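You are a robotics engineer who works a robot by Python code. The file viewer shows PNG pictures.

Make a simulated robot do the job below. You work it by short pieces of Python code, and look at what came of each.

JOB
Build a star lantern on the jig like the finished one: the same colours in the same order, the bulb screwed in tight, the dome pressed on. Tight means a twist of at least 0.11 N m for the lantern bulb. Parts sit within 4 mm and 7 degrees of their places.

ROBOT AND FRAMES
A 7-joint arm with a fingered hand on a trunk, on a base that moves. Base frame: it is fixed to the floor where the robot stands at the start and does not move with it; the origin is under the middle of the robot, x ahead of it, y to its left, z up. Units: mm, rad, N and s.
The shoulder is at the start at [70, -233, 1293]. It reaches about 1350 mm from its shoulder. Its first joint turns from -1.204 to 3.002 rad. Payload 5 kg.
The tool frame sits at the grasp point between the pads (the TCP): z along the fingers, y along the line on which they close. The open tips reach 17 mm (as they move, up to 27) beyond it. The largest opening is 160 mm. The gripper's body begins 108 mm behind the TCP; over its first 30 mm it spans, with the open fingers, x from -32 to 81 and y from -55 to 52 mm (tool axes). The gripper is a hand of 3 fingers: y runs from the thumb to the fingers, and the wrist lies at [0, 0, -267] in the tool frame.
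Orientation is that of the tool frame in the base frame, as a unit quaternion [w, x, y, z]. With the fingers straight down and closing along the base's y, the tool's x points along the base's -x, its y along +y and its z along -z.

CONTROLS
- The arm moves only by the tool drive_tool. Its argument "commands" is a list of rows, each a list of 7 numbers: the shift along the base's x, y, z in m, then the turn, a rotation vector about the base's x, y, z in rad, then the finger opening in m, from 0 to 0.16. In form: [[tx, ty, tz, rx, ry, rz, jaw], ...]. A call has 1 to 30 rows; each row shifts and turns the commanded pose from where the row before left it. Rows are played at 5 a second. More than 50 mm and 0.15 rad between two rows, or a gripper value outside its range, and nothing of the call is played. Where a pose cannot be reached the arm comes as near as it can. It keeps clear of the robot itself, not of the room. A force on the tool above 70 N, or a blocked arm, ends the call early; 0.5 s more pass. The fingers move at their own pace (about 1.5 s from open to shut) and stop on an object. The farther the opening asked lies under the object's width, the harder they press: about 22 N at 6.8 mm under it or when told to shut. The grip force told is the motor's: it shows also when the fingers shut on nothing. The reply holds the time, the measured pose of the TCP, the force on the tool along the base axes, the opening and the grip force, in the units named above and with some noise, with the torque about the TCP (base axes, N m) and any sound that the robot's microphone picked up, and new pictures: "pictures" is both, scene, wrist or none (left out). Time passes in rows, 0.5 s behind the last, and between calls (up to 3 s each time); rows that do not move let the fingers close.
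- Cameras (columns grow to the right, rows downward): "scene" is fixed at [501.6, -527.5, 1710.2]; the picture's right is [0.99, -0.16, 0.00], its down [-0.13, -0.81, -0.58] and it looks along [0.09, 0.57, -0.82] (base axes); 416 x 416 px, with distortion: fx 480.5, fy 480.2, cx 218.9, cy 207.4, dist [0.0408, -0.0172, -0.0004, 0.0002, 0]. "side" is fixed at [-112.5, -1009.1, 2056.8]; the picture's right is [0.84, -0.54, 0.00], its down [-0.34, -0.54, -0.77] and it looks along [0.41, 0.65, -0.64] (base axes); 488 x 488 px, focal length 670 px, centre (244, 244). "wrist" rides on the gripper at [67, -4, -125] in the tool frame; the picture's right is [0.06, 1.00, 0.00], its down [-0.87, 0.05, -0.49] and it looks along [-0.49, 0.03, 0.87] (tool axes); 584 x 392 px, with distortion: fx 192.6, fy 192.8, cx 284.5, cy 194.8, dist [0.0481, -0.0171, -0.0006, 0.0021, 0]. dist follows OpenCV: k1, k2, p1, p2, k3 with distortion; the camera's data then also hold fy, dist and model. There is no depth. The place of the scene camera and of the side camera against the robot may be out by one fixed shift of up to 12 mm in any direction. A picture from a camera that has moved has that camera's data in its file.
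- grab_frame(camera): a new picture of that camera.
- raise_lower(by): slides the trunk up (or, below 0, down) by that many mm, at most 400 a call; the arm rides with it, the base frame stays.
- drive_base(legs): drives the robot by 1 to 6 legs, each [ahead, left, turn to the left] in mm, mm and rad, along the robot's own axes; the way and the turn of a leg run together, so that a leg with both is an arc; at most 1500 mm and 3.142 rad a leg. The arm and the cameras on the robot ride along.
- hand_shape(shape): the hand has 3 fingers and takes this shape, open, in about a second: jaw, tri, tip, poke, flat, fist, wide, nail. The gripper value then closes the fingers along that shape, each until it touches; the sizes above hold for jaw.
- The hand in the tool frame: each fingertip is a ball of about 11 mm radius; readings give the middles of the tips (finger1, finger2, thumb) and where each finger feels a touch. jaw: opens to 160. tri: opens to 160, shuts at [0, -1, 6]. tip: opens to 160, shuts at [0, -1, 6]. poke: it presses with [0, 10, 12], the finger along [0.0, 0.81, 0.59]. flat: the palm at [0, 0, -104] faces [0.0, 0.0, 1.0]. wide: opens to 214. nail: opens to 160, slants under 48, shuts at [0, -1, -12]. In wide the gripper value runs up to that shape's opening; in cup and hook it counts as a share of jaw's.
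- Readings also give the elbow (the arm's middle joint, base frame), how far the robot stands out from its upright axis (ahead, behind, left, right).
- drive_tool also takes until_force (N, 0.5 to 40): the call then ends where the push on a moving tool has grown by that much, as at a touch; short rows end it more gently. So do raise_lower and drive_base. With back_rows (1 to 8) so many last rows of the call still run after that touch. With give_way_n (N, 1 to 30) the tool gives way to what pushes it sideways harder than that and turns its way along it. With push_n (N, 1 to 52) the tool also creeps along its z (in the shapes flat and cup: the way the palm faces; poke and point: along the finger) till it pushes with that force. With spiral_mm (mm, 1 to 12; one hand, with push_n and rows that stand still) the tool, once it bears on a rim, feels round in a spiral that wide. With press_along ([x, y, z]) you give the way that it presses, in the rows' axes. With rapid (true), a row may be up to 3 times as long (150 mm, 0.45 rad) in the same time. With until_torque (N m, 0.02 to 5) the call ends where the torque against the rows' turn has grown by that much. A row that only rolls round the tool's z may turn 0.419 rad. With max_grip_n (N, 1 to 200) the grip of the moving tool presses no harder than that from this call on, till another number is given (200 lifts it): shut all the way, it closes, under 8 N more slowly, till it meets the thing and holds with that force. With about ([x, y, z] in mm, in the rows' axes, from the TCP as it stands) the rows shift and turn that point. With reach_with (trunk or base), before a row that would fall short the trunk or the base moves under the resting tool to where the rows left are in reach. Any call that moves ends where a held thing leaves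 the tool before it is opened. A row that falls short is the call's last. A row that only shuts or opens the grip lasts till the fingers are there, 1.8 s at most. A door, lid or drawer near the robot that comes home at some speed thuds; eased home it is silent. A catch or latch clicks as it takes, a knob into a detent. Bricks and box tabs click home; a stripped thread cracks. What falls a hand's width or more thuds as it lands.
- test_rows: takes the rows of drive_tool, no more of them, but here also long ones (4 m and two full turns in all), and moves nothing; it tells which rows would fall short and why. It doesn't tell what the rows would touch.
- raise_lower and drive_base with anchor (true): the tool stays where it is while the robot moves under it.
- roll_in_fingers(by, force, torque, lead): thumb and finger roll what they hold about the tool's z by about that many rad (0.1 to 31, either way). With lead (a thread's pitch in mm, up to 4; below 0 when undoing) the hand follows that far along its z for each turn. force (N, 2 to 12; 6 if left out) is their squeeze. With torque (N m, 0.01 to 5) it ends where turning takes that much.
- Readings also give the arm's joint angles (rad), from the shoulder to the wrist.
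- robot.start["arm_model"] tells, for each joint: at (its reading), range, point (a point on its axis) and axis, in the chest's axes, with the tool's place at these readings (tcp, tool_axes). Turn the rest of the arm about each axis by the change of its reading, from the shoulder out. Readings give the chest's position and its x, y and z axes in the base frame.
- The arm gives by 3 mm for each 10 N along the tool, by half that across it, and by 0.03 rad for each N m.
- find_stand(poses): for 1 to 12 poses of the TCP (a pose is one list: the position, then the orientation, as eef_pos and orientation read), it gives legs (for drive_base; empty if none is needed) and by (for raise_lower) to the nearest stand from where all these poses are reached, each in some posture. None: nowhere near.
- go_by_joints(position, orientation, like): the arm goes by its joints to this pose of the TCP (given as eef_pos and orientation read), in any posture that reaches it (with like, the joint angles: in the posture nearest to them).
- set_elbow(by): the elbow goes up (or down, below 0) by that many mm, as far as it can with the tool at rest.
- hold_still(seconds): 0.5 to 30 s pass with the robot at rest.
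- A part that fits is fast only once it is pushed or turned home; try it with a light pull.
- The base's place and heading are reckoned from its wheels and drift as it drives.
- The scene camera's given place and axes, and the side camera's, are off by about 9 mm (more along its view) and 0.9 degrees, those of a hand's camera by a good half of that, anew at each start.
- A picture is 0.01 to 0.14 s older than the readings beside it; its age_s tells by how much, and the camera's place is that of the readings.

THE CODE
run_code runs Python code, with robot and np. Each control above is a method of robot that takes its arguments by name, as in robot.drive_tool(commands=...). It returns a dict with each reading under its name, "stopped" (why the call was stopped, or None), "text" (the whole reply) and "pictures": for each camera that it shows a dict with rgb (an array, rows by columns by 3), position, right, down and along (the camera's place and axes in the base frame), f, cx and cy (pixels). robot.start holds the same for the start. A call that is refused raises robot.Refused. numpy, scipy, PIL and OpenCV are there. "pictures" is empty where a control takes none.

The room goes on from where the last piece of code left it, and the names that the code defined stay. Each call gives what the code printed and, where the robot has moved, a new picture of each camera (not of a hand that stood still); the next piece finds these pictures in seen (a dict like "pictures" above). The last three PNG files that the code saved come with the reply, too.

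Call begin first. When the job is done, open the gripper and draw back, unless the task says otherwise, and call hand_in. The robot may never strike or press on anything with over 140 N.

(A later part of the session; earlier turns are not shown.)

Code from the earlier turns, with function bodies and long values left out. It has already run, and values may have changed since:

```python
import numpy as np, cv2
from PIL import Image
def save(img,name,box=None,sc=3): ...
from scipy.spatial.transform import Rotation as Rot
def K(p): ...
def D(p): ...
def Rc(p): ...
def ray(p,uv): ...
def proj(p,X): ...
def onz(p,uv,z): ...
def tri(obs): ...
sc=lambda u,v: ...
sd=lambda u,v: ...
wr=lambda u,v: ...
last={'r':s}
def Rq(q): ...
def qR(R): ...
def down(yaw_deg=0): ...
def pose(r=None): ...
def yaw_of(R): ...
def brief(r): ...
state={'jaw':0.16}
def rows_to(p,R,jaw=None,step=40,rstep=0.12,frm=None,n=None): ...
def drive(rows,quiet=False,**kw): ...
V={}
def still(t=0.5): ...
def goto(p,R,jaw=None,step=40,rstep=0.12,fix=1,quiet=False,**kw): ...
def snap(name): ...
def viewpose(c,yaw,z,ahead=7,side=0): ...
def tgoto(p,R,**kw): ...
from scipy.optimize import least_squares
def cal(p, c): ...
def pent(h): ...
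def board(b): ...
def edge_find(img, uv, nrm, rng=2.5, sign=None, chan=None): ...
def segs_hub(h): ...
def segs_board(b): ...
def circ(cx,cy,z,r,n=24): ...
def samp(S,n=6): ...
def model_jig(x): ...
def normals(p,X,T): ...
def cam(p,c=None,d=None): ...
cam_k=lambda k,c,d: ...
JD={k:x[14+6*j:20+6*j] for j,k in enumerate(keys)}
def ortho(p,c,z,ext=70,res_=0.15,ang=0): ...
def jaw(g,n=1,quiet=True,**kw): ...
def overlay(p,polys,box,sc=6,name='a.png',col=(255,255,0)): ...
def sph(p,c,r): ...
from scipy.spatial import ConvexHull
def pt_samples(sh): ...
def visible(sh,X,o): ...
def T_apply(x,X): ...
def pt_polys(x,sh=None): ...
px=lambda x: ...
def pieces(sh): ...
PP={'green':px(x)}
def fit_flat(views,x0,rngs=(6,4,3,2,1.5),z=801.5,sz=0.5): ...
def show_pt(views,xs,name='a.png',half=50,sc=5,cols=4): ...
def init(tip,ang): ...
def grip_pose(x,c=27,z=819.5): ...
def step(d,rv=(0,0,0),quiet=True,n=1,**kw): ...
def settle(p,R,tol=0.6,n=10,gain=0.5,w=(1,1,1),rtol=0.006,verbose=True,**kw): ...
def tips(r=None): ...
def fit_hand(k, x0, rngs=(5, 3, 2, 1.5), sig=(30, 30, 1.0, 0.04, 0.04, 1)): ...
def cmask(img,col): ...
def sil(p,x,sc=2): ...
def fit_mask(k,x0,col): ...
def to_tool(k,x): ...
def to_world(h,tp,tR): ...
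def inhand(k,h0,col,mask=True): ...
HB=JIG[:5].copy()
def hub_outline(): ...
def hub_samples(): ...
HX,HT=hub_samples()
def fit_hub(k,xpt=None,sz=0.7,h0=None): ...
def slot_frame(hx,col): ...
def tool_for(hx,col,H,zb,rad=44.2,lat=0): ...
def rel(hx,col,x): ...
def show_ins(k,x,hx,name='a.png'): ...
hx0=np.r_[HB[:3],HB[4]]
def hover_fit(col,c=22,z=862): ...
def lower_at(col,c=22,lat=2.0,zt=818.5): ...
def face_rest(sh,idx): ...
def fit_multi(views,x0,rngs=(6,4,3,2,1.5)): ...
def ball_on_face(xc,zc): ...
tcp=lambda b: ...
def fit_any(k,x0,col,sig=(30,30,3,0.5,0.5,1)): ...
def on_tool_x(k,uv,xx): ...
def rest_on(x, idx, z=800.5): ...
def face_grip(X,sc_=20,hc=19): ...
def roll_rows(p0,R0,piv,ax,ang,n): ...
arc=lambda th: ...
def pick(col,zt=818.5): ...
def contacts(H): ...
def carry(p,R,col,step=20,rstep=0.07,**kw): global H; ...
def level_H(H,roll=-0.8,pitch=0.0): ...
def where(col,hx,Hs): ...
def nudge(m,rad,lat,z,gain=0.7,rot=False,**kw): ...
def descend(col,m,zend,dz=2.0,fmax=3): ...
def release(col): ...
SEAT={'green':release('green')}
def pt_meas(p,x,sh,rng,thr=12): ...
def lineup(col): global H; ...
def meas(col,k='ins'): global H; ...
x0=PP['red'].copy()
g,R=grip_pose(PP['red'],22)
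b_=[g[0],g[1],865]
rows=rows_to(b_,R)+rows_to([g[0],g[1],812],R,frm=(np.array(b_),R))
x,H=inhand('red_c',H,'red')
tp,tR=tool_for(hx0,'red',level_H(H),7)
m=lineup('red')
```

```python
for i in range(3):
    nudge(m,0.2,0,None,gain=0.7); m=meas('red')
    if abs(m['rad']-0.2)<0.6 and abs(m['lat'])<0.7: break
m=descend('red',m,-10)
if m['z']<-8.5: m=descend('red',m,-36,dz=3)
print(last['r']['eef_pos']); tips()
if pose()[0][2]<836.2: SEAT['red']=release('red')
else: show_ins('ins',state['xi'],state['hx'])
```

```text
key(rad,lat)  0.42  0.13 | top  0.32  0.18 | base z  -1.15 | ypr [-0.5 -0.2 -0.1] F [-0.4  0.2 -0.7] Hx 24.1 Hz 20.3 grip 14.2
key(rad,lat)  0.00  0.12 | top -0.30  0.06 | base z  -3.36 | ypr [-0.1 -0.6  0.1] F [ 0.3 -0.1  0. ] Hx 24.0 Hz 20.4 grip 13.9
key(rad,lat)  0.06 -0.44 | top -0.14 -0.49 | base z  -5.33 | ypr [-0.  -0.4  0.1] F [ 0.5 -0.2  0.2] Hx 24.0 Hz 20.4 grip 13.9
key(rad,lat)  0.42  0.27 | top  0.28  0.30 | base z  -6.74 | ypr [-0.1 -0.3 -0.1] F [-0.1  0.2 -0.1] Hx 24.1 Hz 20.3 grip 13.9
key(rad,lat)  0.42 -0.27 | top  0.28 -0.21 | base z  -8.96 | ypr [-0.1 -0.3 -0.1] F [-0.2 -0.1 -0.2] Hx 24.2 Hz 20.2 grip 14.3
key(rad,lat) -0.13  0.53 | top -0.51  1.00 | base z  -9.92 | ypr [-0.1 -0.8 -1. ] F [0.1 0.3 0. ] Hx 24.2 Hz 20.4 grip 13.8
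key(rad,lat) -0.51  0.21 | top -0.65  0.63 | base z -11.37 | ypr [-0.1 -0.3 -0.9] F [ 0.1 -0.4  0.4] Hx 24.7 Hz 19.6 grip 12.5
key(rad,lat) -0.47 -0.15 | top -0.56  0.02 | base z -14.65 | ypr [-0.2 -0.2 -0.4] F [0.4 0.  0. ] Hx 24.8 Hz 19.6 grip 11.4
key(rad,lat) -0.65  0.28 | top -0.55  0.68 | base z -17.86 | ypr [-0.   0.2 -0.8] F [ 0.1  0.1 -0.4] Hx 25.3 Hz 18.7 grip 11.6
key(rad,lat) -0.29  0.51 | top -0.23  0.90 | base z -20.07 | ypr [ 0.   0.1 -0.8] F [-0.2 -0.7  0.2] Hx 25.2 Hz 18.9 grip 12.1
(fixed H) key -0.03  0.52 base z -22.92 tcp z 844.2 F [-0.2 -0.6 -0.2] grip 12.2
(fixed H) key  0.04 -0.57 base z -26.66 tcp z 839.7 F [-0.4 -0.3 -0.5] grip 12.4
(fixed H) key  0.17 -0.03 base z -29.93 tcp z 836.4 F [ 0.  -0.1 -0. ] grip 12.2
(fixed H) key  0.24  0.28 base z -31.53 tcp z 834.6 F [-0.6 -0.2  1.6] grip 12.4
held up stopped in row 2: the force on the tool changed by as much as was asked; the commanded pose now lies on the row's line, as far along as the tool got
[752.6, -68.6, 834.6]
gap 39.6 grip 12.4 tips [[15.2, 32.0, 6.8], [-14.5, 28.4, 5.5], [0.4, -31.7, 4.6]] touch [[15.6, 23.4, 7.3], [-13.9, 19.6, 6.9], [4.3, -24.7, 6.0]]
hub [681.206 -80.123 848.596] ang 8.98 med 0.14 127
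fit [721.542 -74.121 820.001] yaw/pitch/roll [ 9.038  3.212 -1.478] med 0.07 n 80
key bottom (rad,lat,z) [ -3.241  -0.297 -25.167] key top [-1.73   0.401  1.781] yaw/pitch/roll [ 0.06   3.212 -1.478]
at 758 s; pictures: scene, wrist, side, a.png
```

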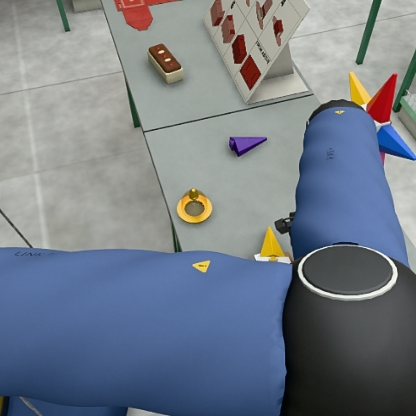

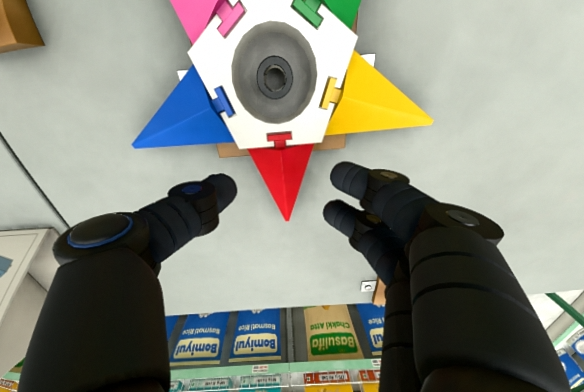

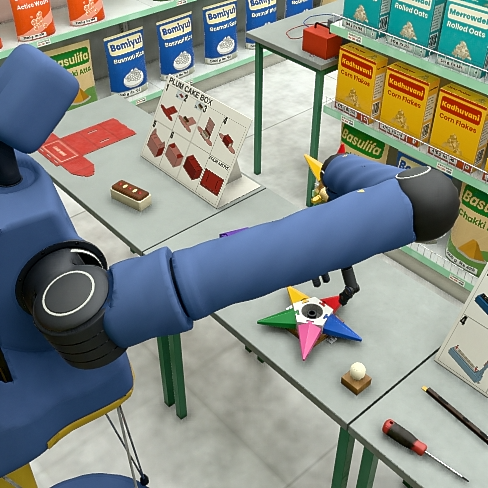

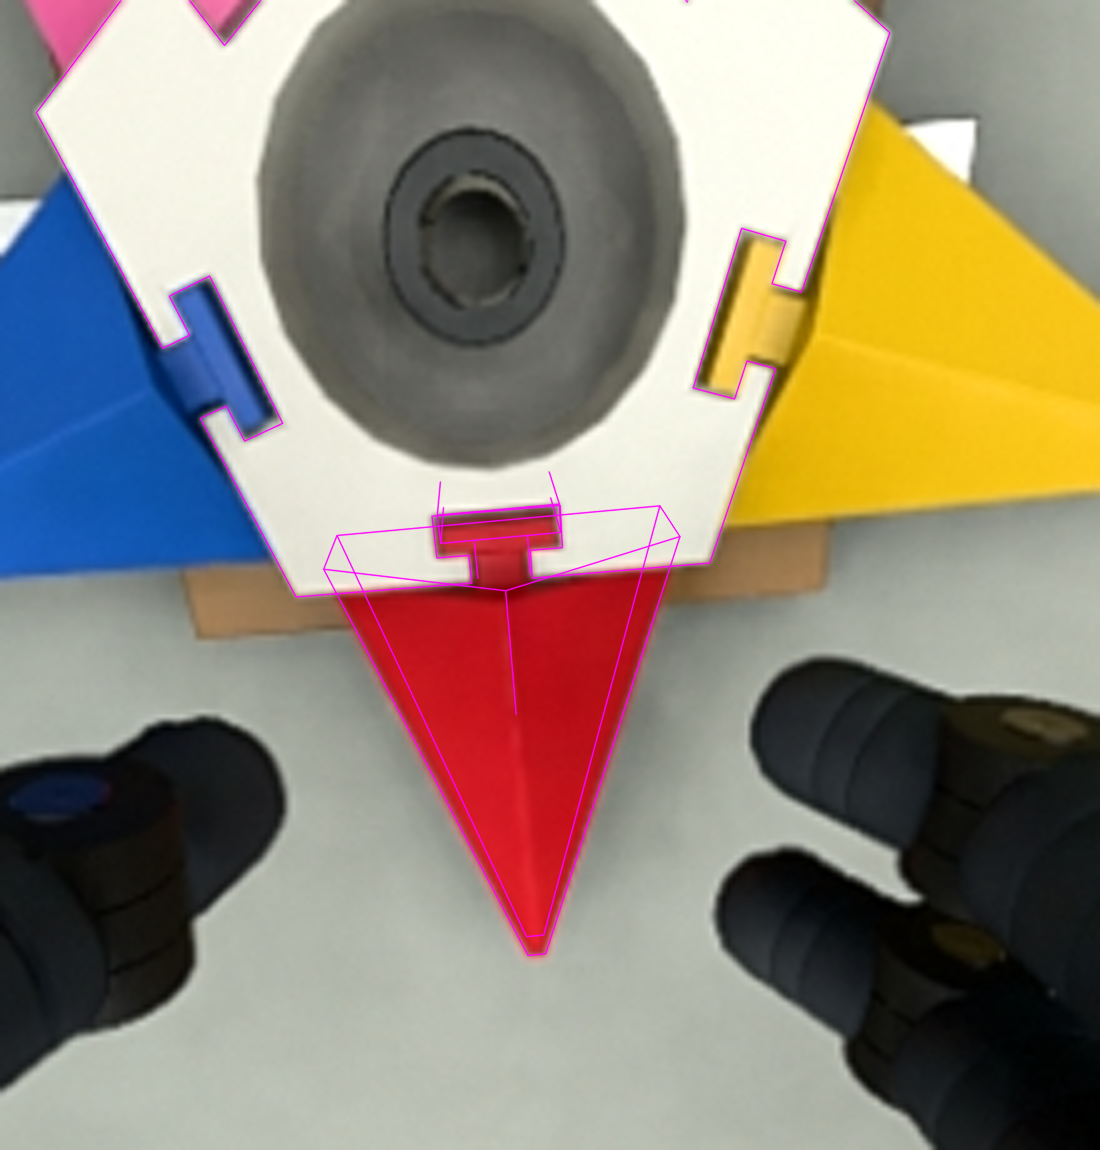

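```python
step((0,0,60),n=3); jaw(160)
Cb=np.array([650,-305.])
tgoto([670,-200,945],down(0),fix=0,quiet=True)
for nm,p,R in [('u0',viewpose(Cb,0,920,20),down(0)),('u1',[610,-305,915],Rot.from_euler('y',-20,degrees=True)*down(0)),('u2',viewpose(Cb,90,920,10),down(90)),('u3',viewpose(Cb,180,920,10),down(180))]:
    tgoto(p,R,fix=0); snap(nm); print(last['r']['elbow'])
ims=[]
for k in ['u0','u1','u2','u3']:
    u=proj(cam(V[k]),[650,-305,840])[0].astype(int); print(k,u-50)
    ims.append(cv2.resize(V[k]['rgb'][u[1]-50:u[1]+50,u[0]-50:u[0]+50],None,fx=6,fy=6,interpolation=cv2.INTER_CUBIC))
Image.fromarray(np.vstack([np.hstack(ims[:2]),np.hstack(ims[2:])])).save('a.png')
```

```text
t 763.0 pos [ 672.2 -304.   917.6] yaw 0.1 z-ax [-0.004  0.004 -1.   ] F [0.7, -1.1, -0.6] T [-0.03, 0.01, -0.01] gap 159.2 grip 0.0 | stop: None
    joints allow a turn about the tool's z of: [1.92, -4.189]
[445.9, -624.3, 1439.5]
t 764.6 pos [ 608.3 -303.9  916. ] yaw -0.1 z-ax [ 0.348 -0.    -0.937] F [-0.2, 0.9, 0.7] T [-0.01, 0.02, 0.0] gap 159.2 grip 0.1 | stop: None
    joints allow a turn about the tool's z of: [1.571, -4.189]
[384.3, -687.7, 1400.6]
t 769.0 pos [ 649.  -292.8  919.8] yaw 89.8 z-ax [-0.    -0.003 -1.   ] F [0.3, 1.1, 0.0] T [0.0, 0.01, 0.02] gap 159.2 grip 0.2 | stop: None
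    joints allow a turn about the tool's z of: [3.316, -2.618]
[440.7, -631.0, 1439.0]
t 772.8 pos [ 640.8 -305.7  919.6] yaw -179.8 z-ax [ 0.002  0.006 -1.   ] F [0.3, 0.6, -0.4] T [0.0, 0.0, -0.01] gap 159.2 grip 0.1 | stop: None
    joints allow a turn about the tool's z of: [4.887, -1.047]
[432.0, -641.5, 1442.9]
u0 [233  86]
u1 [230 118]
u2 [231  97]
u3 [233 100]
at 773 s; pictures: scene, wrist, side, a.png
```

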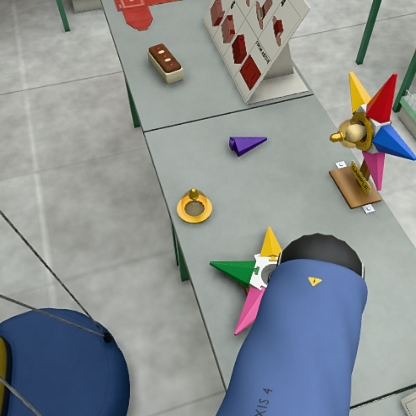

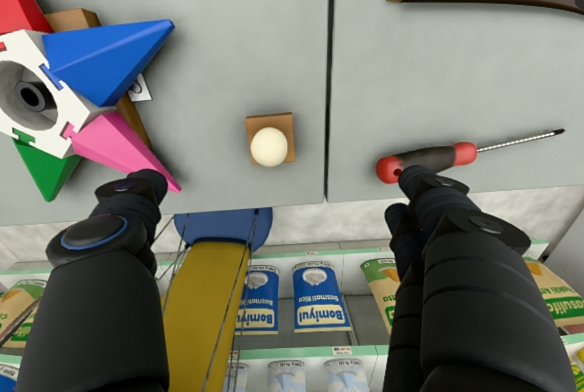

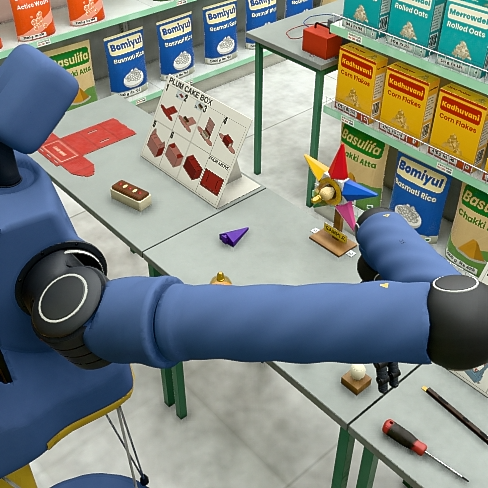

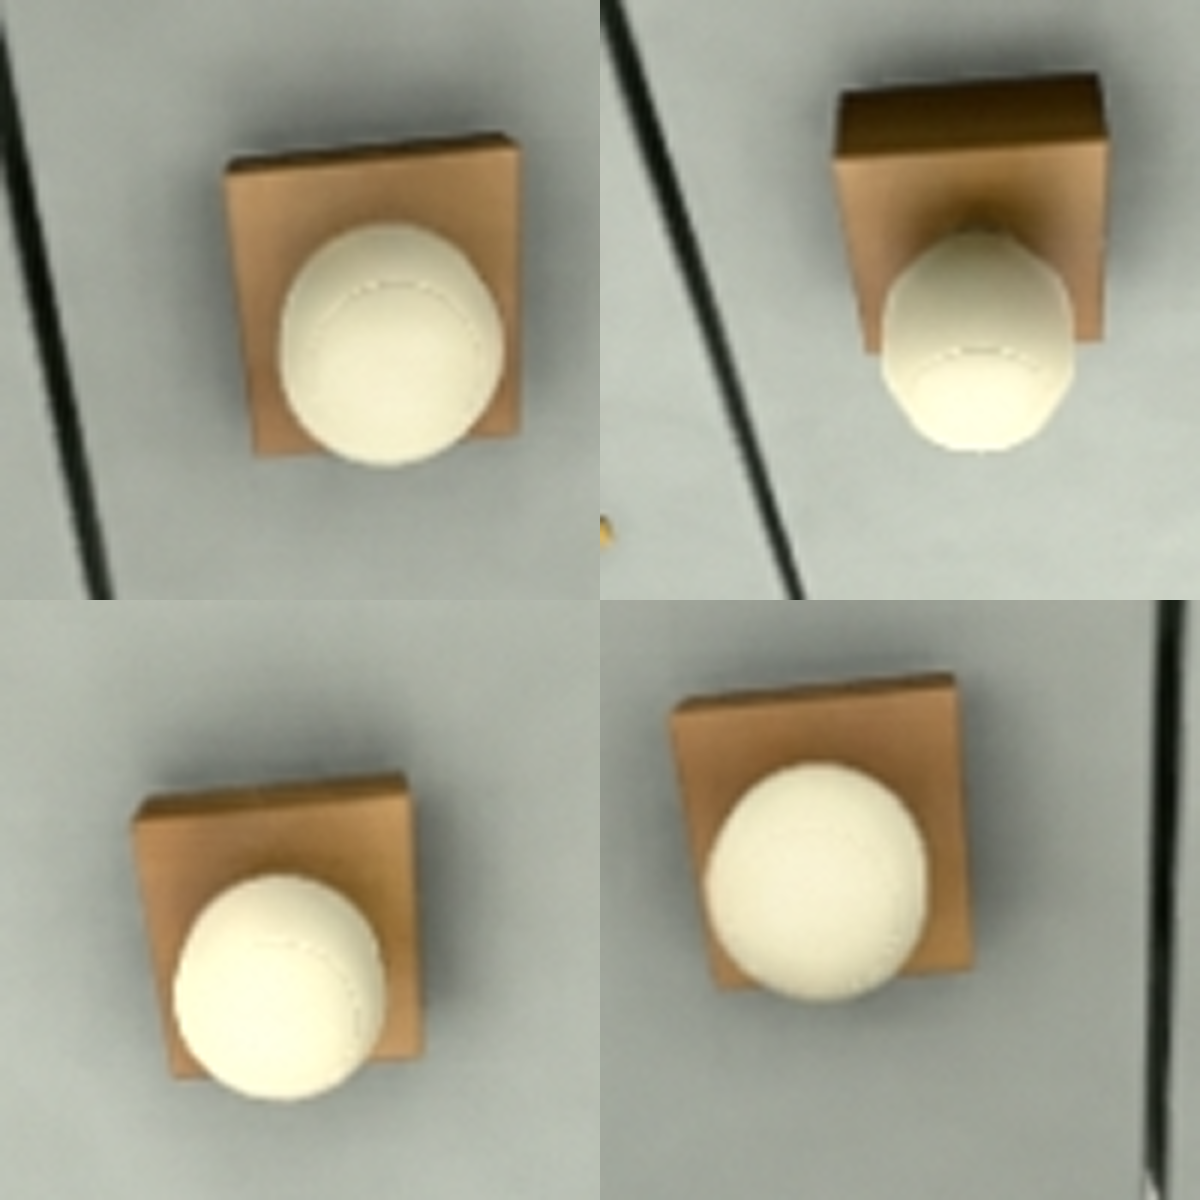

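```python
tgoto(viewpose(Cb,90,925,0),down(90),fix=0,quiet=True); tgoto([620,-300,925],down(0),fix=0,quiet=True)
Rl=Rot.from_euler('y',-42,degrees=True)*down(0)
tgoto([600,-298,880],Rl,fix=0,step=20,rstep=0.08); tgoto([612,-298,850],Rl,fix=0,step=10,until_force=3); print(last['r']['elbow'],last['r']['joint angles'])
snap('u4'); u=proj(cam(V['u4']),[650,-297,835])[0].astype(int); print(u-45)
save(V['u4']['rgb'],'a.png',(u[0]-45,u[1]-45,u[0]+45,u[1]+45),10)
```

```text
t 782.8 pos [ 600.9 -296.3  879.8] yaw 0.0 z-ax [ 0.668 -0.006 -0.744] F [0.3, -0.5, -0.5] T [0.01, 0.0, 0.0] gap 159.2 grip 0.0 | stop: None
    joints allow a turn about the tool's z of: [1.92, -4.014]
t 784.5 pos [ 612.  -298.   850.2] yaw -0.0 z-ax [ 0.668  0.006 -0.744] F [0.2, 0.2, 0.8] T [-0.04, -0.03, -0.02] gap 159.2 grip 0.0 | stop: None
    joints allow a turn about the tool's z of: [2.094, -3.84]
[339.8, -726.1, 1280.1] [1.583, 1.126, -2.101, 2.445, -0.77, -1.054, 0.93]
[237 147]
at 785 s; pictures: scene, wrist, side, a.png
```

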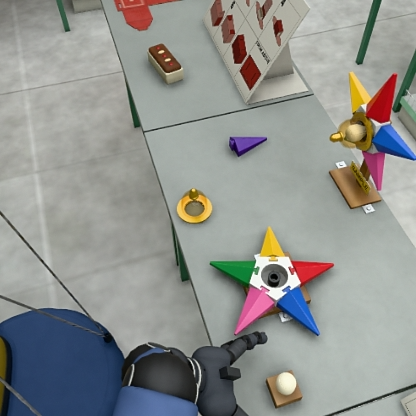

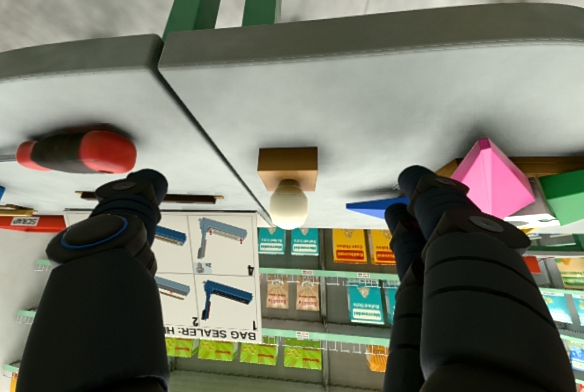

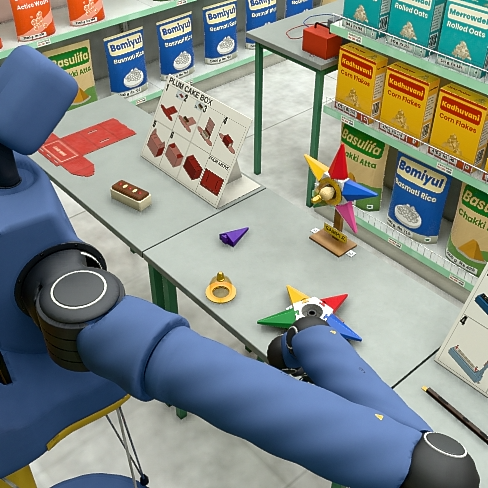

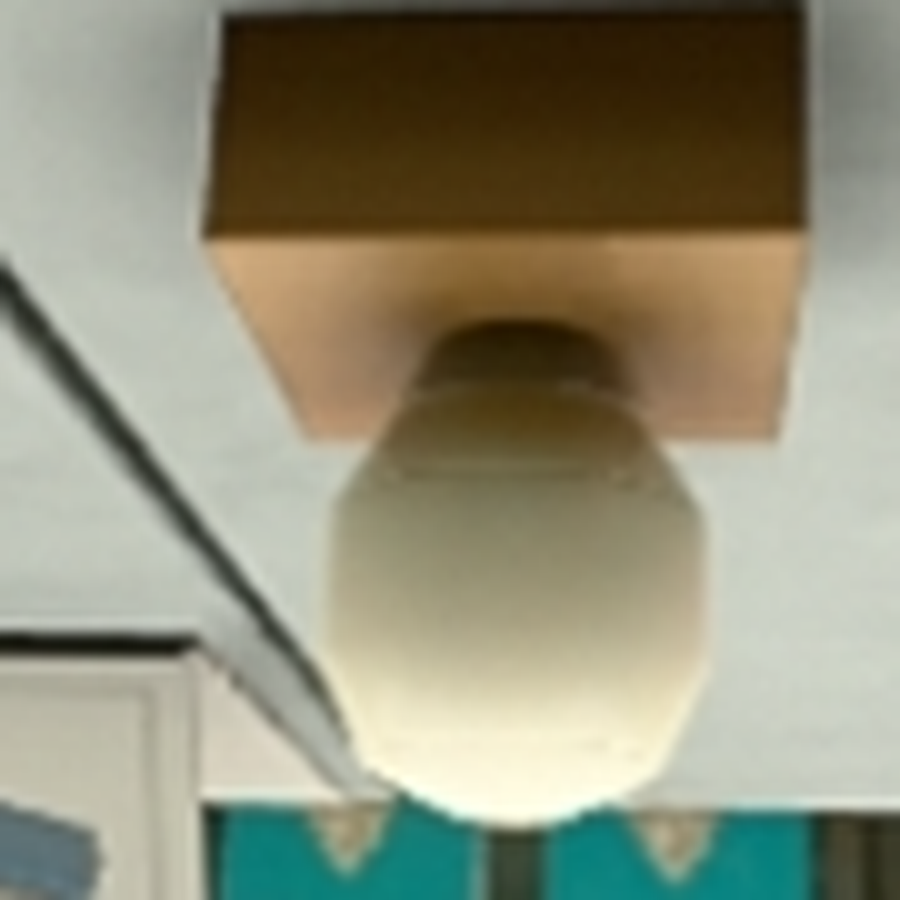

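```python
tgoto([610,-298,900],Rl,fix=0,step=15,quiet=True); tgoto([640,-298,925],down(0),fix=0,quiet=True)
ob={'u0':((233,86),6,(391,344)),'u1':((230,118),6,(378,338)),'u2':((231,97),6,(280,388)),'u3':((233,100),6,(218,281)),'u4':((237,147),10,(518,590))}
BC,e=tri([(cam(V[k]),np.array(o)+(np.array(uv)+.5)/s_-.5) for k,(o,s_,uv) in ob.items()]); print('bulb centre',BC,e)
p=cam(V['u4'])
for uv in [(430,350),(413,390),(375,445),(331,510),(326,630),(348,750),(520,828),(662,775),(708,645),(708,525),(665,455),(632,395),(617,360)]:
    o,d=ray(p,np.array([237,147])+np.array(uv)/10-.45); t=((BC[:2]-o[:2])@d[:2])/(d[:2]@d[:2]); X=o+d*t; print(uv,'r %.1f z %.1f'%(np.linalg.norm(X[:2]-BC[:2]),X[2]))
for nm,d in {'c1':{'u0':(225,175),'u1':(233,158),'u4':(203,238)},'c2':{'u0':(522,148),'u1':(511,139),'u4':(808,232)},'c3':{'u0':(521,433),'u1':(503,340),'u4':(779,438)},'c4':{'u0':(254,457),'u1':(266,353),'u4':(308,438)}}.items():
    print(nm,tri([(cam(V[k]),np.array(ob[k][0])+(np.array(uv)+.5)/ob[k][1]-.5) for k,uv in d.items()]))
# socket top: fit the dark ring
def fit_circle(views,x0,ds=None,rngs=(3,2,1.5),sign=None,thr=8):
    x=np.array(x0,float); cs=[cam(V[k],None,(ds or {}).get(k)) for k in views]
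    for rg in rngs:
        X,T=circ(*x,40); M=[]
        for p in cs:
            u,n=normals(p,X,T); off,st=edge_find(p['rgb'],u,n,rng=rg,sign=sign); M.append((u+n*off[:,None],n,st>thr))
        f=least_squares(lambda x:np.concatenate([(((proj(p,circ(*x,40)[0])-m)*n).sum(1))[ok] for p,(m,n,ok) in zip(cs,M)]),x,loss='cauchy',f_scale=rg/3); x=f.x
    return x,np.median(abs(f.fun))
so=tri([(cam(V[k],None,JD[k]),(160+u/2-.25,v0+v/2-.25)) for k,(u,v,v0) in dict(j0=(262,321,0),j1=(251,250,0),j3=(253,291,0),j6=(252,379,20),j7=(260,299,20),j8=(296,261,20),j9=(235,255,20)).items()]); print(so)
print(fit_circle(['j0','j1','j3','j4','j5','j6','j7','j8','j9'],[*so[0],12],JD))
```

```text
bulb centre [ 653.971 -291.097  844.613] [0.3, 0.9, 0.4, 0.9, 0.6]
(430, 350) r 9.0 z 822.4
(413, 390) r 10.4 z 826.5
(375, 445) r 13.6 z 832.2
(331, 510) r 17.2 z 838.7
(326, 630) r 17.0 z 849.8
(348, 750) r 14.5 z 860.2
(520, 828) r 0.5 z 866.3
(662, 775) r 12.6 z 861.5
(708, 645) r 16.6 z 850.1
(708, 525) r 16.7 z 839.1
(665, 455) r 12.8 z 832.4
(632, 395) r 9.8 z 826.4
(617, 360) r 8.4 z 822.9
c1 (array([ 633.191, -319.566,  821.874]), [0.5, 0.9, 0.5])
c2 (array([ 626.027, -270.542,  821.845]), [0.6, 1.0, 0.6])
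c3 (array([ 674.447, -262.988,  821.243]), [0.4, 0.7, 0.4])
c4 (array([ 682.207, -312.541,  820.99 ]), [0.4, 0.8, 0.5])
(array([681.36 , -79.734, 840.049]), [0.2, 0.4, 0.6, 0.3, 0.4, 0.4, 0.4])
(array([681.256, -79.849, 841.477,  12.432]), np.float64(0.3109029948513234))
at 789 s; pictures: scene, wrist, side
```

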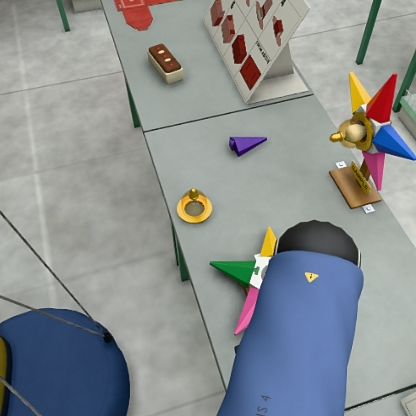

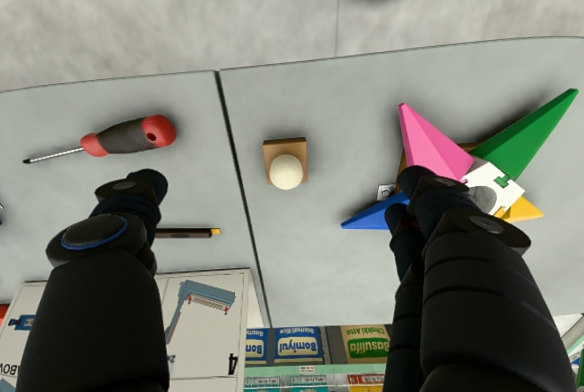

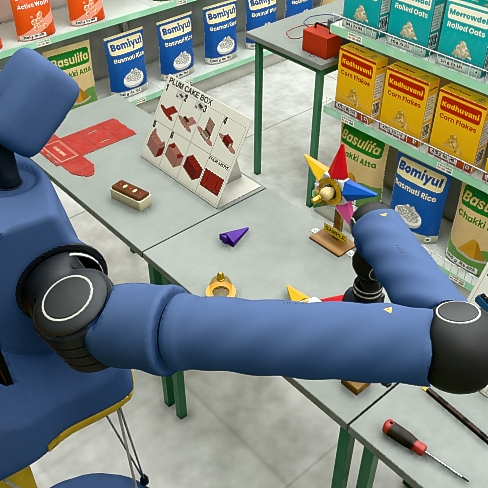

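```python
PROF=np.array([(8.7,0),(10.2,5),(13.2,10.8),(16.9,17.3),(16.9,28.5),(13.3,38.5),(7,42.3),(0.1,44)])
def lathe_outline(p,x,prof,n=72):
    an=np.linspace(0,2*np.pi,n,endpoint=False); X=np.vstack([np.c_[r*np.cos(an),r*np.sin(an),np.full(n,z)] for r,z in prof])
    u=proj(p,T_apply(x,X)); return X[ConvexHull(u).vertices]
def fit_lathe(views,x0,prof,sig=(10,10,1,.02,.02),rngs=(5,3,2,1.5),piv=23,thr=10,darkthr=60):
    R0=Rot.from_rotvec(x0[3:]); c=np.array([0,0,piv]); c0=T_apply(x0,c); cs=[cam(V[k]) for k in views]
    def mk(d):
        R=Rot.from_rotvec([d[3],d[4],0])*R0; return np.r_[c0+d[:3]-R.apply(c),R.as_rotvec()]
    d=np.zeros(5)
    for rg in rngs:
        M=[]
        for p in cs:
            O=lathe_outline(p,mk(d),prof); O2=np.roll(O,-1,0); X=(O+O2)/2; T=O2-O; T/=np.linalg.norm(T,axis=1)[:,None]
            u,n=normals(p,T_apply(mk(d),X),Rot.from_rotvec(mk(d)[3:]).apply(T)); off,st=edge_find(p['rgb'],u,n,rng=rg); m=u+n*off[:,None]
            dark=cv2.dilate((p['rgb'].max(2)<darkthr).astype(np.uint8),np.ones((5,5),np.uint8)); mi=np.clip(np.round(m).astype(int),0,[583,391])
            M.append((X,m,n,(st>thr)&(abs(off)<rg-.1)&(dark[mi[:,1],mi[:,0]]==0)))
        f=least_squares(lambda d:np.concatenate([(((proj(p,T_apply(mk(d),X))-m)*n).sum(1))[ok] for p,(X,m,n,ok) in zip(cs,M)]+[d/np.array(sig)*.7]),d,x_scale='jac',loss='cauchy',f_scale=rg/3); d=f.x
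    x=mk(d); print('lathe centre',T_apply(x,c),'axis',Rot.from_rotvec(x[3:]).apply([0,0,1]),'med %.2f'%np.median(abs(f.fun)),sum(m_[3].sum() for m_ in M)); return x
def show_lathe(k,x,prof,box=(200,90,380,260),name='a.png',extra=[],sc=5):
    p=cam(V[k]); O=T_apply(x,lathe_outline(p,x,prof)); return overlay(p,[np.vstack([O,O[:1]])]+extra,box,sc,name,(255,0,255))
XB=fit_lathe(['u0','u1','u2','u3','u4'],np.array([654,-291.1,821.5,0,0,0]),PROF)
jaw(50); R=down(180)
tgoto([654,-291,915],down(90),fix=0,quiet=True)
g=np.r_[XB[:2],850]-R.apply([0,2.4,0])
tgoto(g+[0,0,45],R,fix=0,quiet=True); settle(g+[0,0,42],R,tol=1)
goto(g+[0,0,4],R,fix=0,step=6,until_force=3,quiet=True); settle(g,R,tol=0.8)
snap('u5'); XB2=fit_lathe(['u5'],XB,PROF); print(to_tool('u5',XB2)[:3]); show_lathe('u5',XB2,PROF);
```

```text
lathe centre [ 653.747 -291.613  845.248] axis [-0.056  0.021  0.998] med 0.40 329
settled 8 err [-0.326 -0.506  0.   ] rot [0.115 0.115 0.115] F [0.0, -0.2, 0.5]
settled 10 err [-0.726 -0.906 -0.3  ] rot [0.    0.115 0.229] F [0.9, -0.3, 0.2]
lathe centre [ 655.662 -292.098  848.652] axis [0.134 0.016 0.991] med 0.15 75
[-1.872  2.062 24.243]
at 811 s; pictures: scene, wrist, side, a.png
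```

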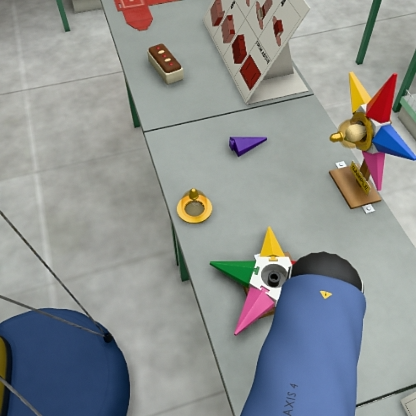

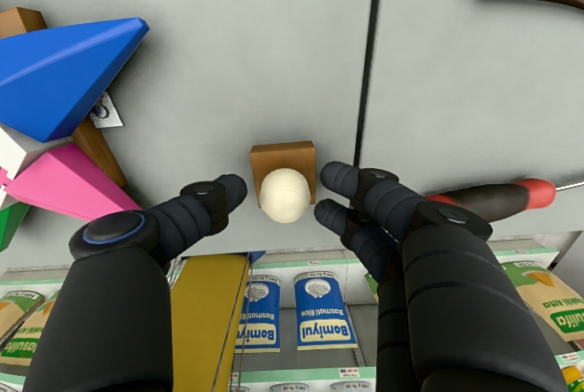

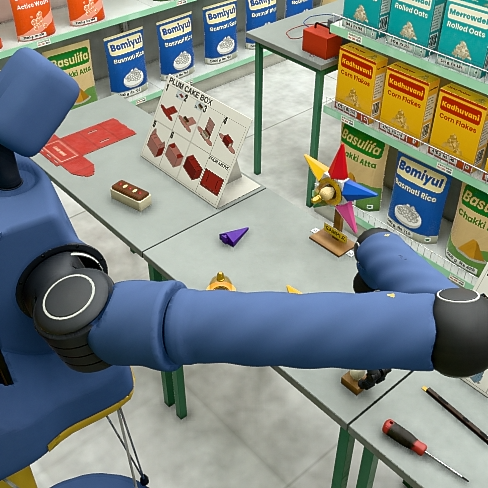

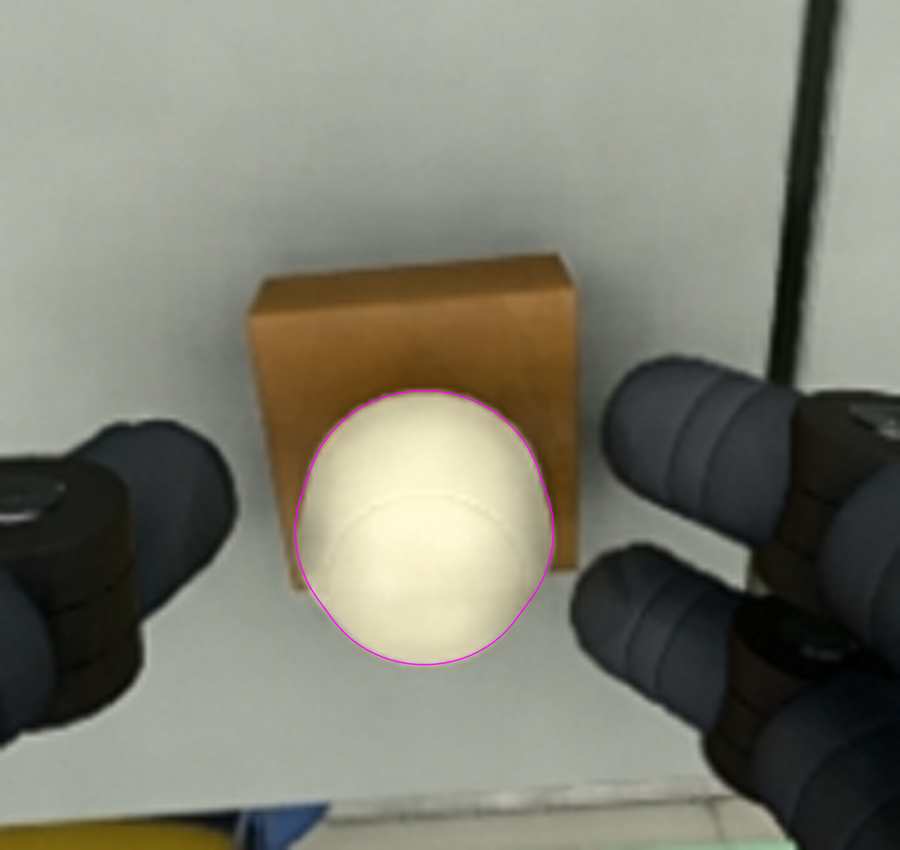

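```python
views=['u0','u1','u2','u3','u4','u5']; an=np.linspace(0,2*np.pi,72,endpoint=False)
def prof_pts(prof): return np.vstack([np.c_[r*np.cos(an),r*np.sin(an),np.full(72,z)] for r,z in prof])
x=np.r_[654,-291.1,PROF[2:7].ravel(),np.zeros(3*len(views))]
mkp=lambda x: np.vstack([PROF[:2],x[2:12].reshape(-1,2),PROF[7:]])
for rg in (3,2,1.5,1.5):
    M=[]
    for j,k in enumerate(views):
        p=cam(V[k],None,np.r_[x[12+3*j:15+3*j],0,0,0]); X=prof_pts(mkp(x))+[x[0],x[1],821.5]; iv=ConvexHull(proj(p,X)).vertices; i2=np.roll(iv,-1)
        T=X[i2]-X[iv]; T/=np.linalg.norm(T,axis=1)[:,None]; u,n=normals(p,(X[iv]+X[i2])/2,T); off,st=edge_find(p['rgb'],u,n,rng=rg)
        M.append((iv,i2,u+n*off[:,None],n,(st>12)&(abs(off)<rg-.1)))
    def res(x):
        X=prof_pts(mkp(x))+[x[0],x[1],821.5]
        return np.concatenate([(((proj(cam(V[k],None,np.r_[x[12+3*j:15+3*j],0,0,0]),(X[iv]+X[i2])/2)-m)*n).sum(1))[ok] for j,(k,(iv,i2,m,n,ok)) in enumerate(zip(views,M))]+[(x[2:12]-PROF[2:7].ravel())/2,x[12:]/0.7])
    f=least_squares(res,x,loss='cauchy',f_scale=rg/3); x=f.x
print(x[:2],mkp(x),x[12:].reshape(-1,3),np.median(abs(f.fun)))
PROF=mkp(x); XB=np.array([x[0],x[1],821.5,0,0,0])
XB2=fit_lathe(['u5'],XB,PROF,sig=(10,10,.3,.003,.003)); print(to_tool('u5',XB2)[:3]); show_lathe('u5',XB2,PROF);
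```

```text
[ 654.828 -291.36 ] [[ 8.7    0.   ]
 [10.2    5.   ]
 [13.2   10.8  ]
 [17.495 15.586]
 [17.489 28.904]
 [12.849 38.079]
 [ 6.947 42.062]
 [ 0.1   44.   ]] [[ 0.022 -0.011  0.068]
 [-0.112  0.283  0.177]
 [ 1.032 -0.249 -0.113]
 [ 1.345 -1.003 -0.069]
 [-0.468  0.006 -0.586]
 [ 2.149  1.013 -0.012]] 0.07756457989209431
lathe centre [ 652.67  -292.378  844.5  ] axis [-0.  0.  1.] med 0.07 75
[-1.78   1.972 28.604]
at 811 s; pictures: a.png
```

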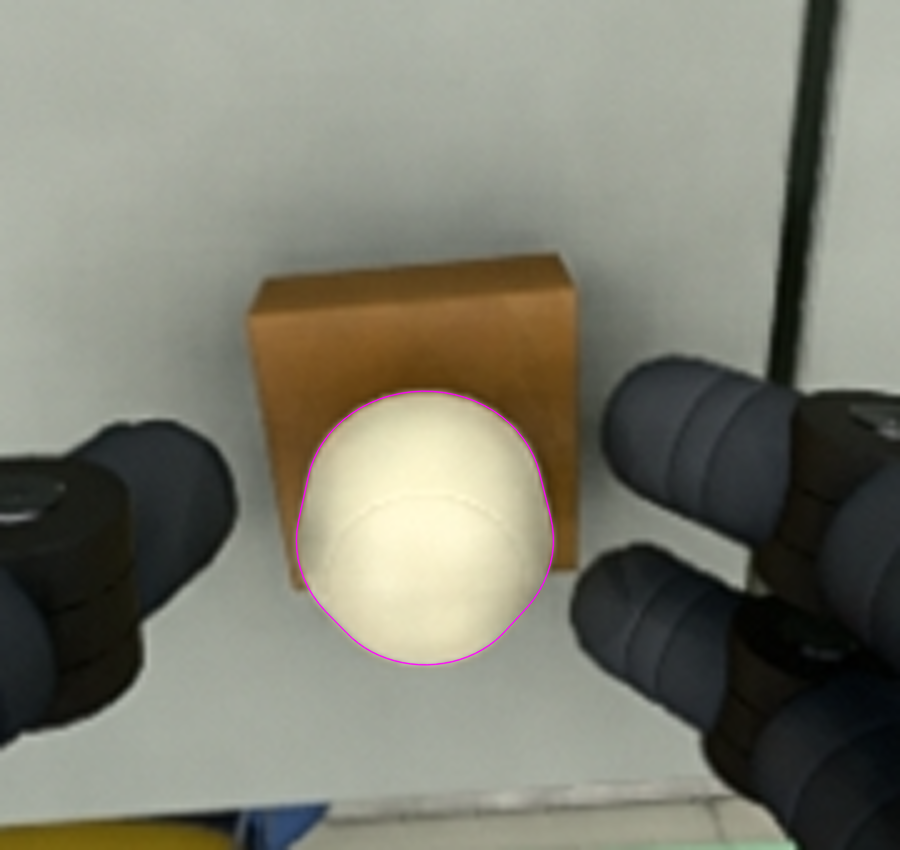

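```python
p0,R0=pose(); g=p0+R0.apply([-1.2,-0.3,0]); g[2]=849.5; settle(g,R,tol=0.7)
for gp_ in [38,34,30.5,27]:
    jaw(gp_,max_grip_n=10); still(); tips(); print(last['r']['mean force'])
snap('u6'); XB3=fit_lathe(['u6'],XB2,PROF,sig=(10,10,.3,.02,.02)); print(to_tool('u6',XB3)[:3]); show_lathe('u6',XB3,PROF);
```

```text
settled 10 err [-0.299  1.505  0.9  ] rot [ 0.115 -0.     0.   ] F [0.2, 0.3, -0.2]
gap 37.7 grip 0.1 tips [[15.3, 28.9, 5.7], [-15.0, 28.8, 6.4], [-0.2, -31.3, 4.5]] touch None
[-0.09, 0.37, -0.17]
gap 34.1 grip 0.0 tips [[14.6, 26.9, 5.2], [-14.8, 28.3, 6.7], [0.5, -28.2, 5.3]] touch None
[0.06, 0.07, -0.15]
gap 28.3 grip 1.7 tips [[14.9, 25.4, 6.1], [-14.6, 26.2, 6.2], [0.4, -24.7, 4.5]] touch [[9.8, 17.8, 5.9], [-11.0, 17.5, 5.3], [-0.4, -14.9, 4.6]]
[0.02, 0.25, 0.26]
gap 27.7 grip 3.1 tips [[14.9, 25.4, 6.1], [-14.5, 24.0, 6.3], [-0.3, -25.3, 4.6]] touch [[10.7, 16.7, 6.0], [-10.4, 17.5, 6.0], [-0.2, -15.2, 4.4]]
[-0.04, -0.02, 0.24]
lathe centre [ 652.026 -291.634  845.503] axis [-0.004 -0.005  1.   ] med 0.06 48
[-0.888  2.966 28.091]
at 821 s; pictures: scene, wrist, side, a.png
```

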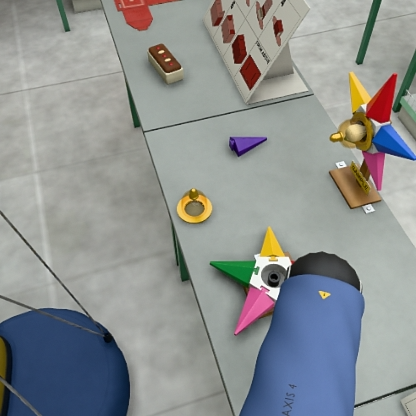

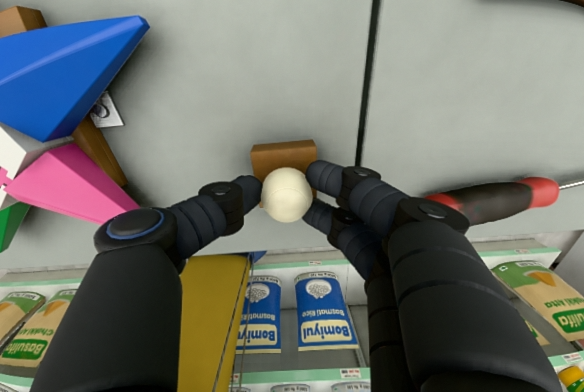

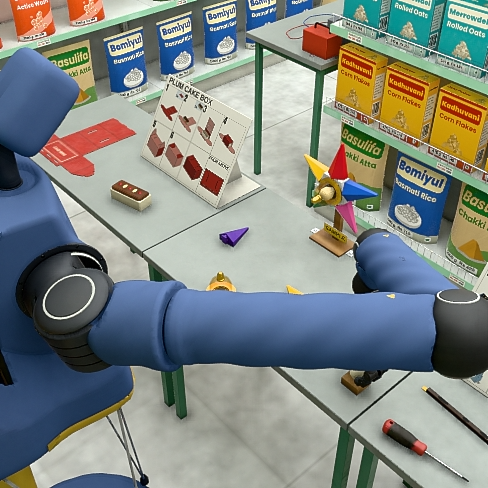

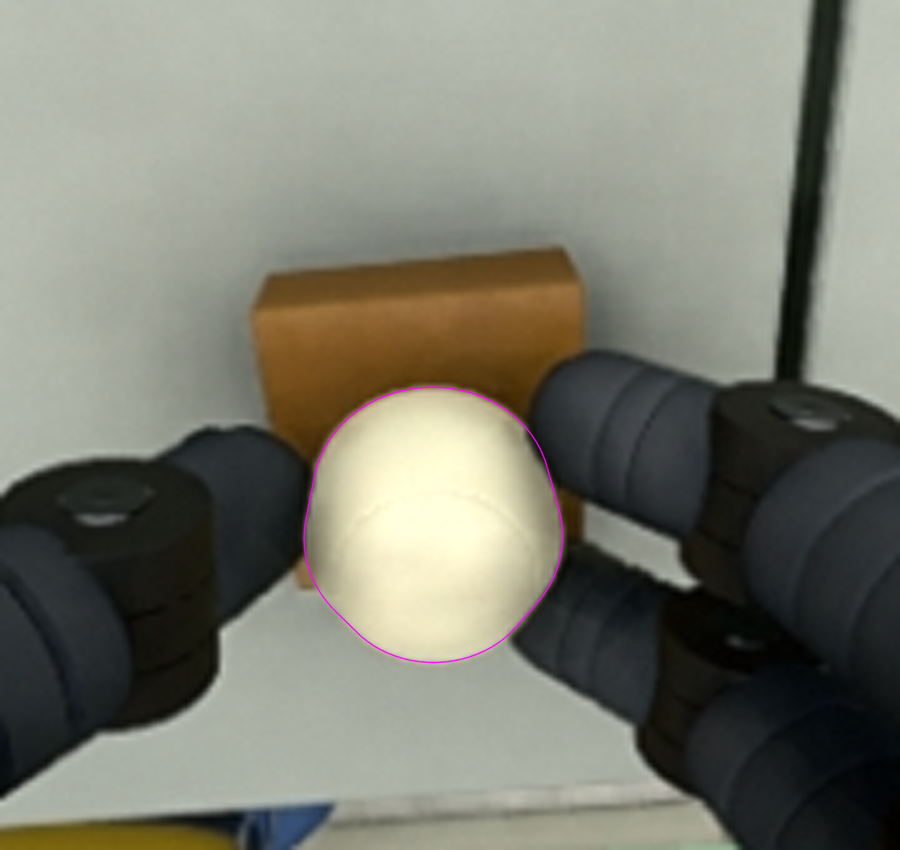

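```python
jaw(21,max_grip_n=11); still(); tips(); print(last['r']['mean force'])
HBu=to_tool('u6',XB3)
r=step((0,0,8),n=4,until_force=4); brief(r); snap('u7')
if not r['stopped']:
    r=step((0,0,22),n=7,until_force=4); brief(r); tips()
    p=snap('u8'); XB4=fit_lathe(['u8'],to_world(HBu,p['tp'],p['tR']),PROF,sig=(10,10,.5,.03,.03)); print(to_tool('u8',XB4)[:3]); show_lathe('u8',XB4,PROF)
```

```text
gap 26.0 grip 10.6 tips [[14.7, 23.4, 6.0], [-14.4, 23.8, 6.1], [-0.1, -23.2, 4.8]] touch [[10.0, 17.9, 6.0], [-9.6, 17.1, 6.1], [0.1, -13.8, 4.3]]
[0.11, -0.25, 0.23]
t 823.6 pos [ 653.  -289.4  857.8] yaw 180.0 z-ax [ 0.002  0.002 -1.   ] F [0.3, -0.9, -0.4] T [0.05, -0.03, 0.01] gap 26.0 grip 10.6 | stop: None
    touch: [[10.3, 18.8, 5.3], [-10.4, 16.9, 5.8], [0.2, -14.2, 5.7]]
    joints allow a turn about the tool's z of: [4.887, -1.047]
t 825.9 pos [ 653.  -289.4  880.6] yaw 180.0 z-ax [ 0.002  0.002 -1.   ] F [0.0, -1.0, 0.6] T [-0.02, -0.01, -0.02] gap 26.0 grip 11.0 | stop: None
    touch: [[9.7, 18.1, 6.2], [-9.3, 17.1, 5.1], [-0.4, -14.2, 5.2]]
    joints allow a turn about the tool's z of: [4.887, -1.047]
gap 26.0 grip 11.0 tips [[14.7, 23.4, 6.0], [-14.4, 23.8, 6.1], [-0.1, -23.2, 4.8]] touch [[9.7, 18.1, 6.2], [-9.3, 17.1, 5.1], [-0.4, -14.2, 5.2]]
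lathe centre [ 652.062 -292.902  875.279] axis [-0.007 -0.01   1.   ] med 0.08 37
[-0.765  3.237 28.113]
at 826 s; pictures: scene, wrist, side, a.png
```

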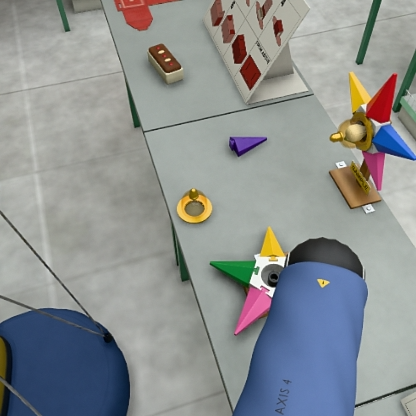

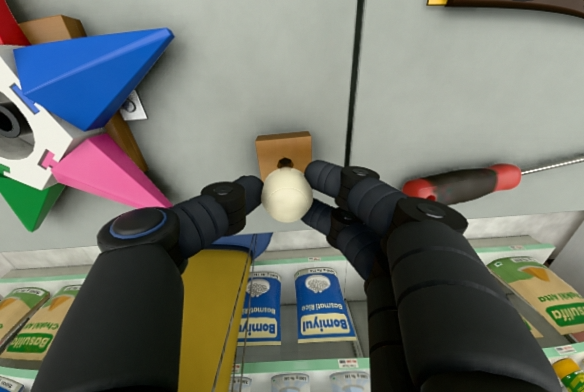

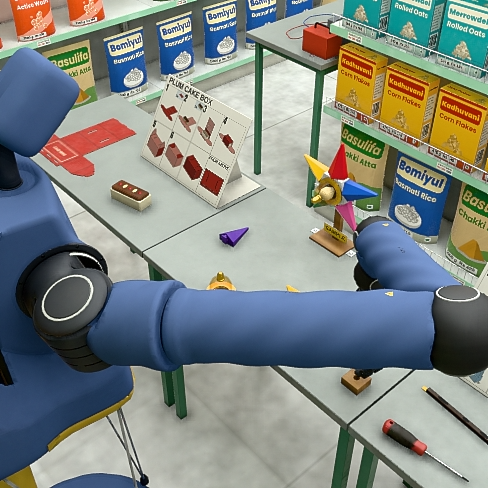

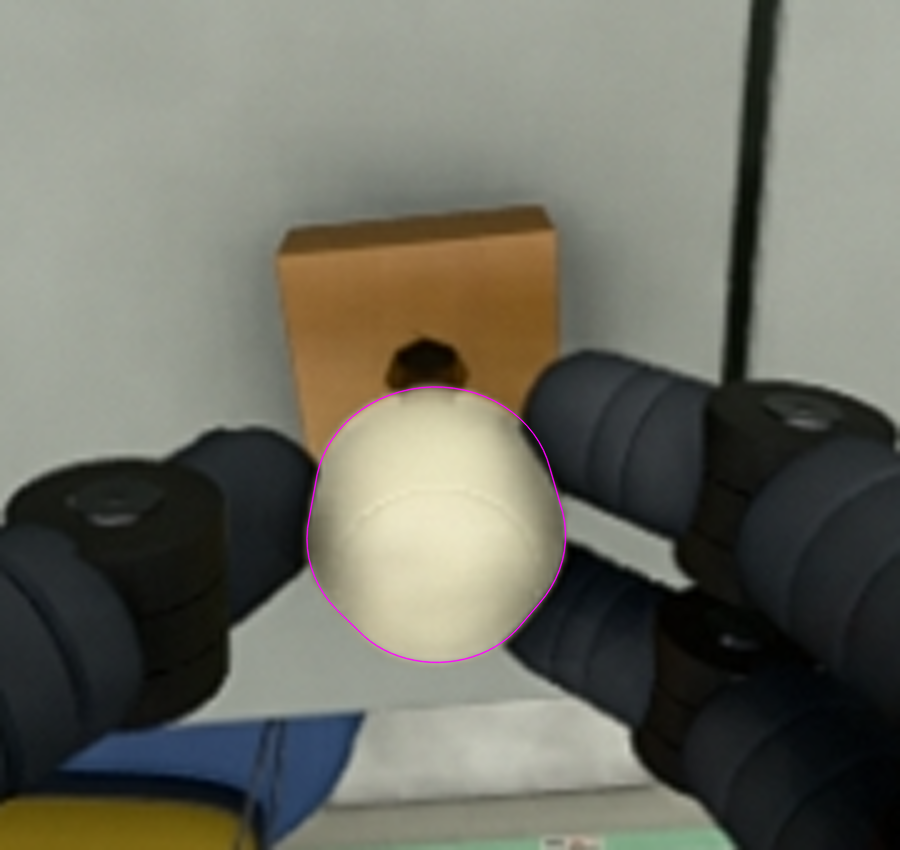

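```python
HBu=np.r_[-0.5,3.2,28.1,down(0).inv().as_rotvec()]
def hub_with(k,mask,sz=0.7):
    p=cam(V[k]); x=np.r_[HB[:3],HB[4]]; Hh,W=p['rgb'].shape[:2]
    bad=cv2.dilate(((p['rgb'].max(2)<75)|mask).astype(np.uint8),np.ones((7,7),np.uint8))>0
    for rg in (4,3,2,1.5):
        u,n=normals(p,T_apply(px(x),HX),Rot.from_euler('z',x[3]).apply(HT)); off,st=edge_find(p['rgb'].min(2),u,n,rng=rg); m=u+n*off[:,None]
        mi=np.clip(np.round(m).astype(int),0,[W-1,Hh-1]); ok=(~bad[mi[:,1],mi[:,0]])&(st>20)&(abs(off)<rg-.1)&(u[:,1]>4)
        f=least_squares(lambda x:np.r_[(((proj(p,T_apply(px(x),HX))-m)*n).sum(1))[ok],(x[2]-HB[2])/sz*0.5],x,x_scale='jac',loss='cauchy',f_scale=rg/3); x=f.x
    return x,ok.sum(),np.median(abs(f.fun))
def lathe_mask(k,x,prof):
    p=cam(V[k]); im=np.zeros(p['rgb'].shape[:2],np.uint8); cv2.fillConvexPoly(im,np.round(proj(p,T_apply(x,lathe_outline(p,x,prof)))).astype(np.int32),1); return im>0
def bmeas(k='bi'):
    p=snap(k); x=to_world(HBu,p['tp'],p['tR']); h,n,md=hub_with(k,lathe_mask(k,x,PROF),sz=0.3)
    e=T_apply(x,np.array([0,0,-10.]))[:2]-h[:2]
    print('bulb-hub',e,'shoulder z %.1f'%x[2],'hub',h[:3],n,'%.2f'%md,'F',last['r']['mean force'],'tcp z',p['tp'][2],'yaw %.0f'%yaw_of(p['tR'])); state['xb']=x; state['hx']=h; return e
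def show_b(k='bi'): show_lathe(k,state['xb'],PROF,box=(190,70,390,260),extra=[T_apply(px(state['hx']),P) for P in hub_outline()])
step((0,0,36),n=4)
R=down(240); tgt=lambda z,R: np.r_[HB[:2],z]-R.apply([HBu[0],HBu[1],0])
tgoto([665,-190,917],down(205),fix=0,step=20,rstep=0.07,quiet=True); tips()
tgoto(tgt(915,R),R,fix=0,step=20,rstep=0.07); tips()
goto(tgt(897,R),R,fix=0,step=5,until_force=2.5,quiet=True); settle(tgt(896,R),R,tol=0.8)
e=bmeas(); show_b()
```

```text
gap 26.0 grip 11.0 tips [[14.7, 23.4, 6.0], [-14.4, 23.8, 6.1], [-0.1, -23.2, 4.8]] touch [[10.0, 19.0, 6.0], [-10.0, 17.0, 6.3], [0.0, -14.1, 5.3]]
t 831.6 pos [680.4 -81.6 915.2] yaw -119.8 z-ax [-0.     0.004 -1.   ] F [0.0, 0.5, 0.4] T [0.03, -0.04, 0.03] gap 26.0 grip 11.2 | stop: None
    touch: [[9.9, 17.4, 5.9], [-10.5, 17.0, 6.5], [0.4, -14.1, 4.7]]
    joints allow a turn about the tool's z of: [5.76, -0.349]
gap 26.0 grip 11.2 tips [[14.7, 23.4, 6.0], [-14.4, 23.8, 6.1], [-0.1, -23.2, 4.8]] touch [[9.9, 17.4, 5.9], [-10.5, 17.0, 6.5], [0.4, -14.1, 4.7]]
settled 7 err [-0.025  0.168 -0.6  ] rot [ 0.199  0.115 -0.254] F [-1.0, -0.2, -1.3]
bulb-hub [-0.422  0.724] shoulder z 868.3 hub [681.358 -80.336 848.573] 78 0.13 F [-0.03, 0.19, -0.33] tcp z 896.4 yaw -120
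at 837 s; pictures: scene, wrist, side, a.png
```

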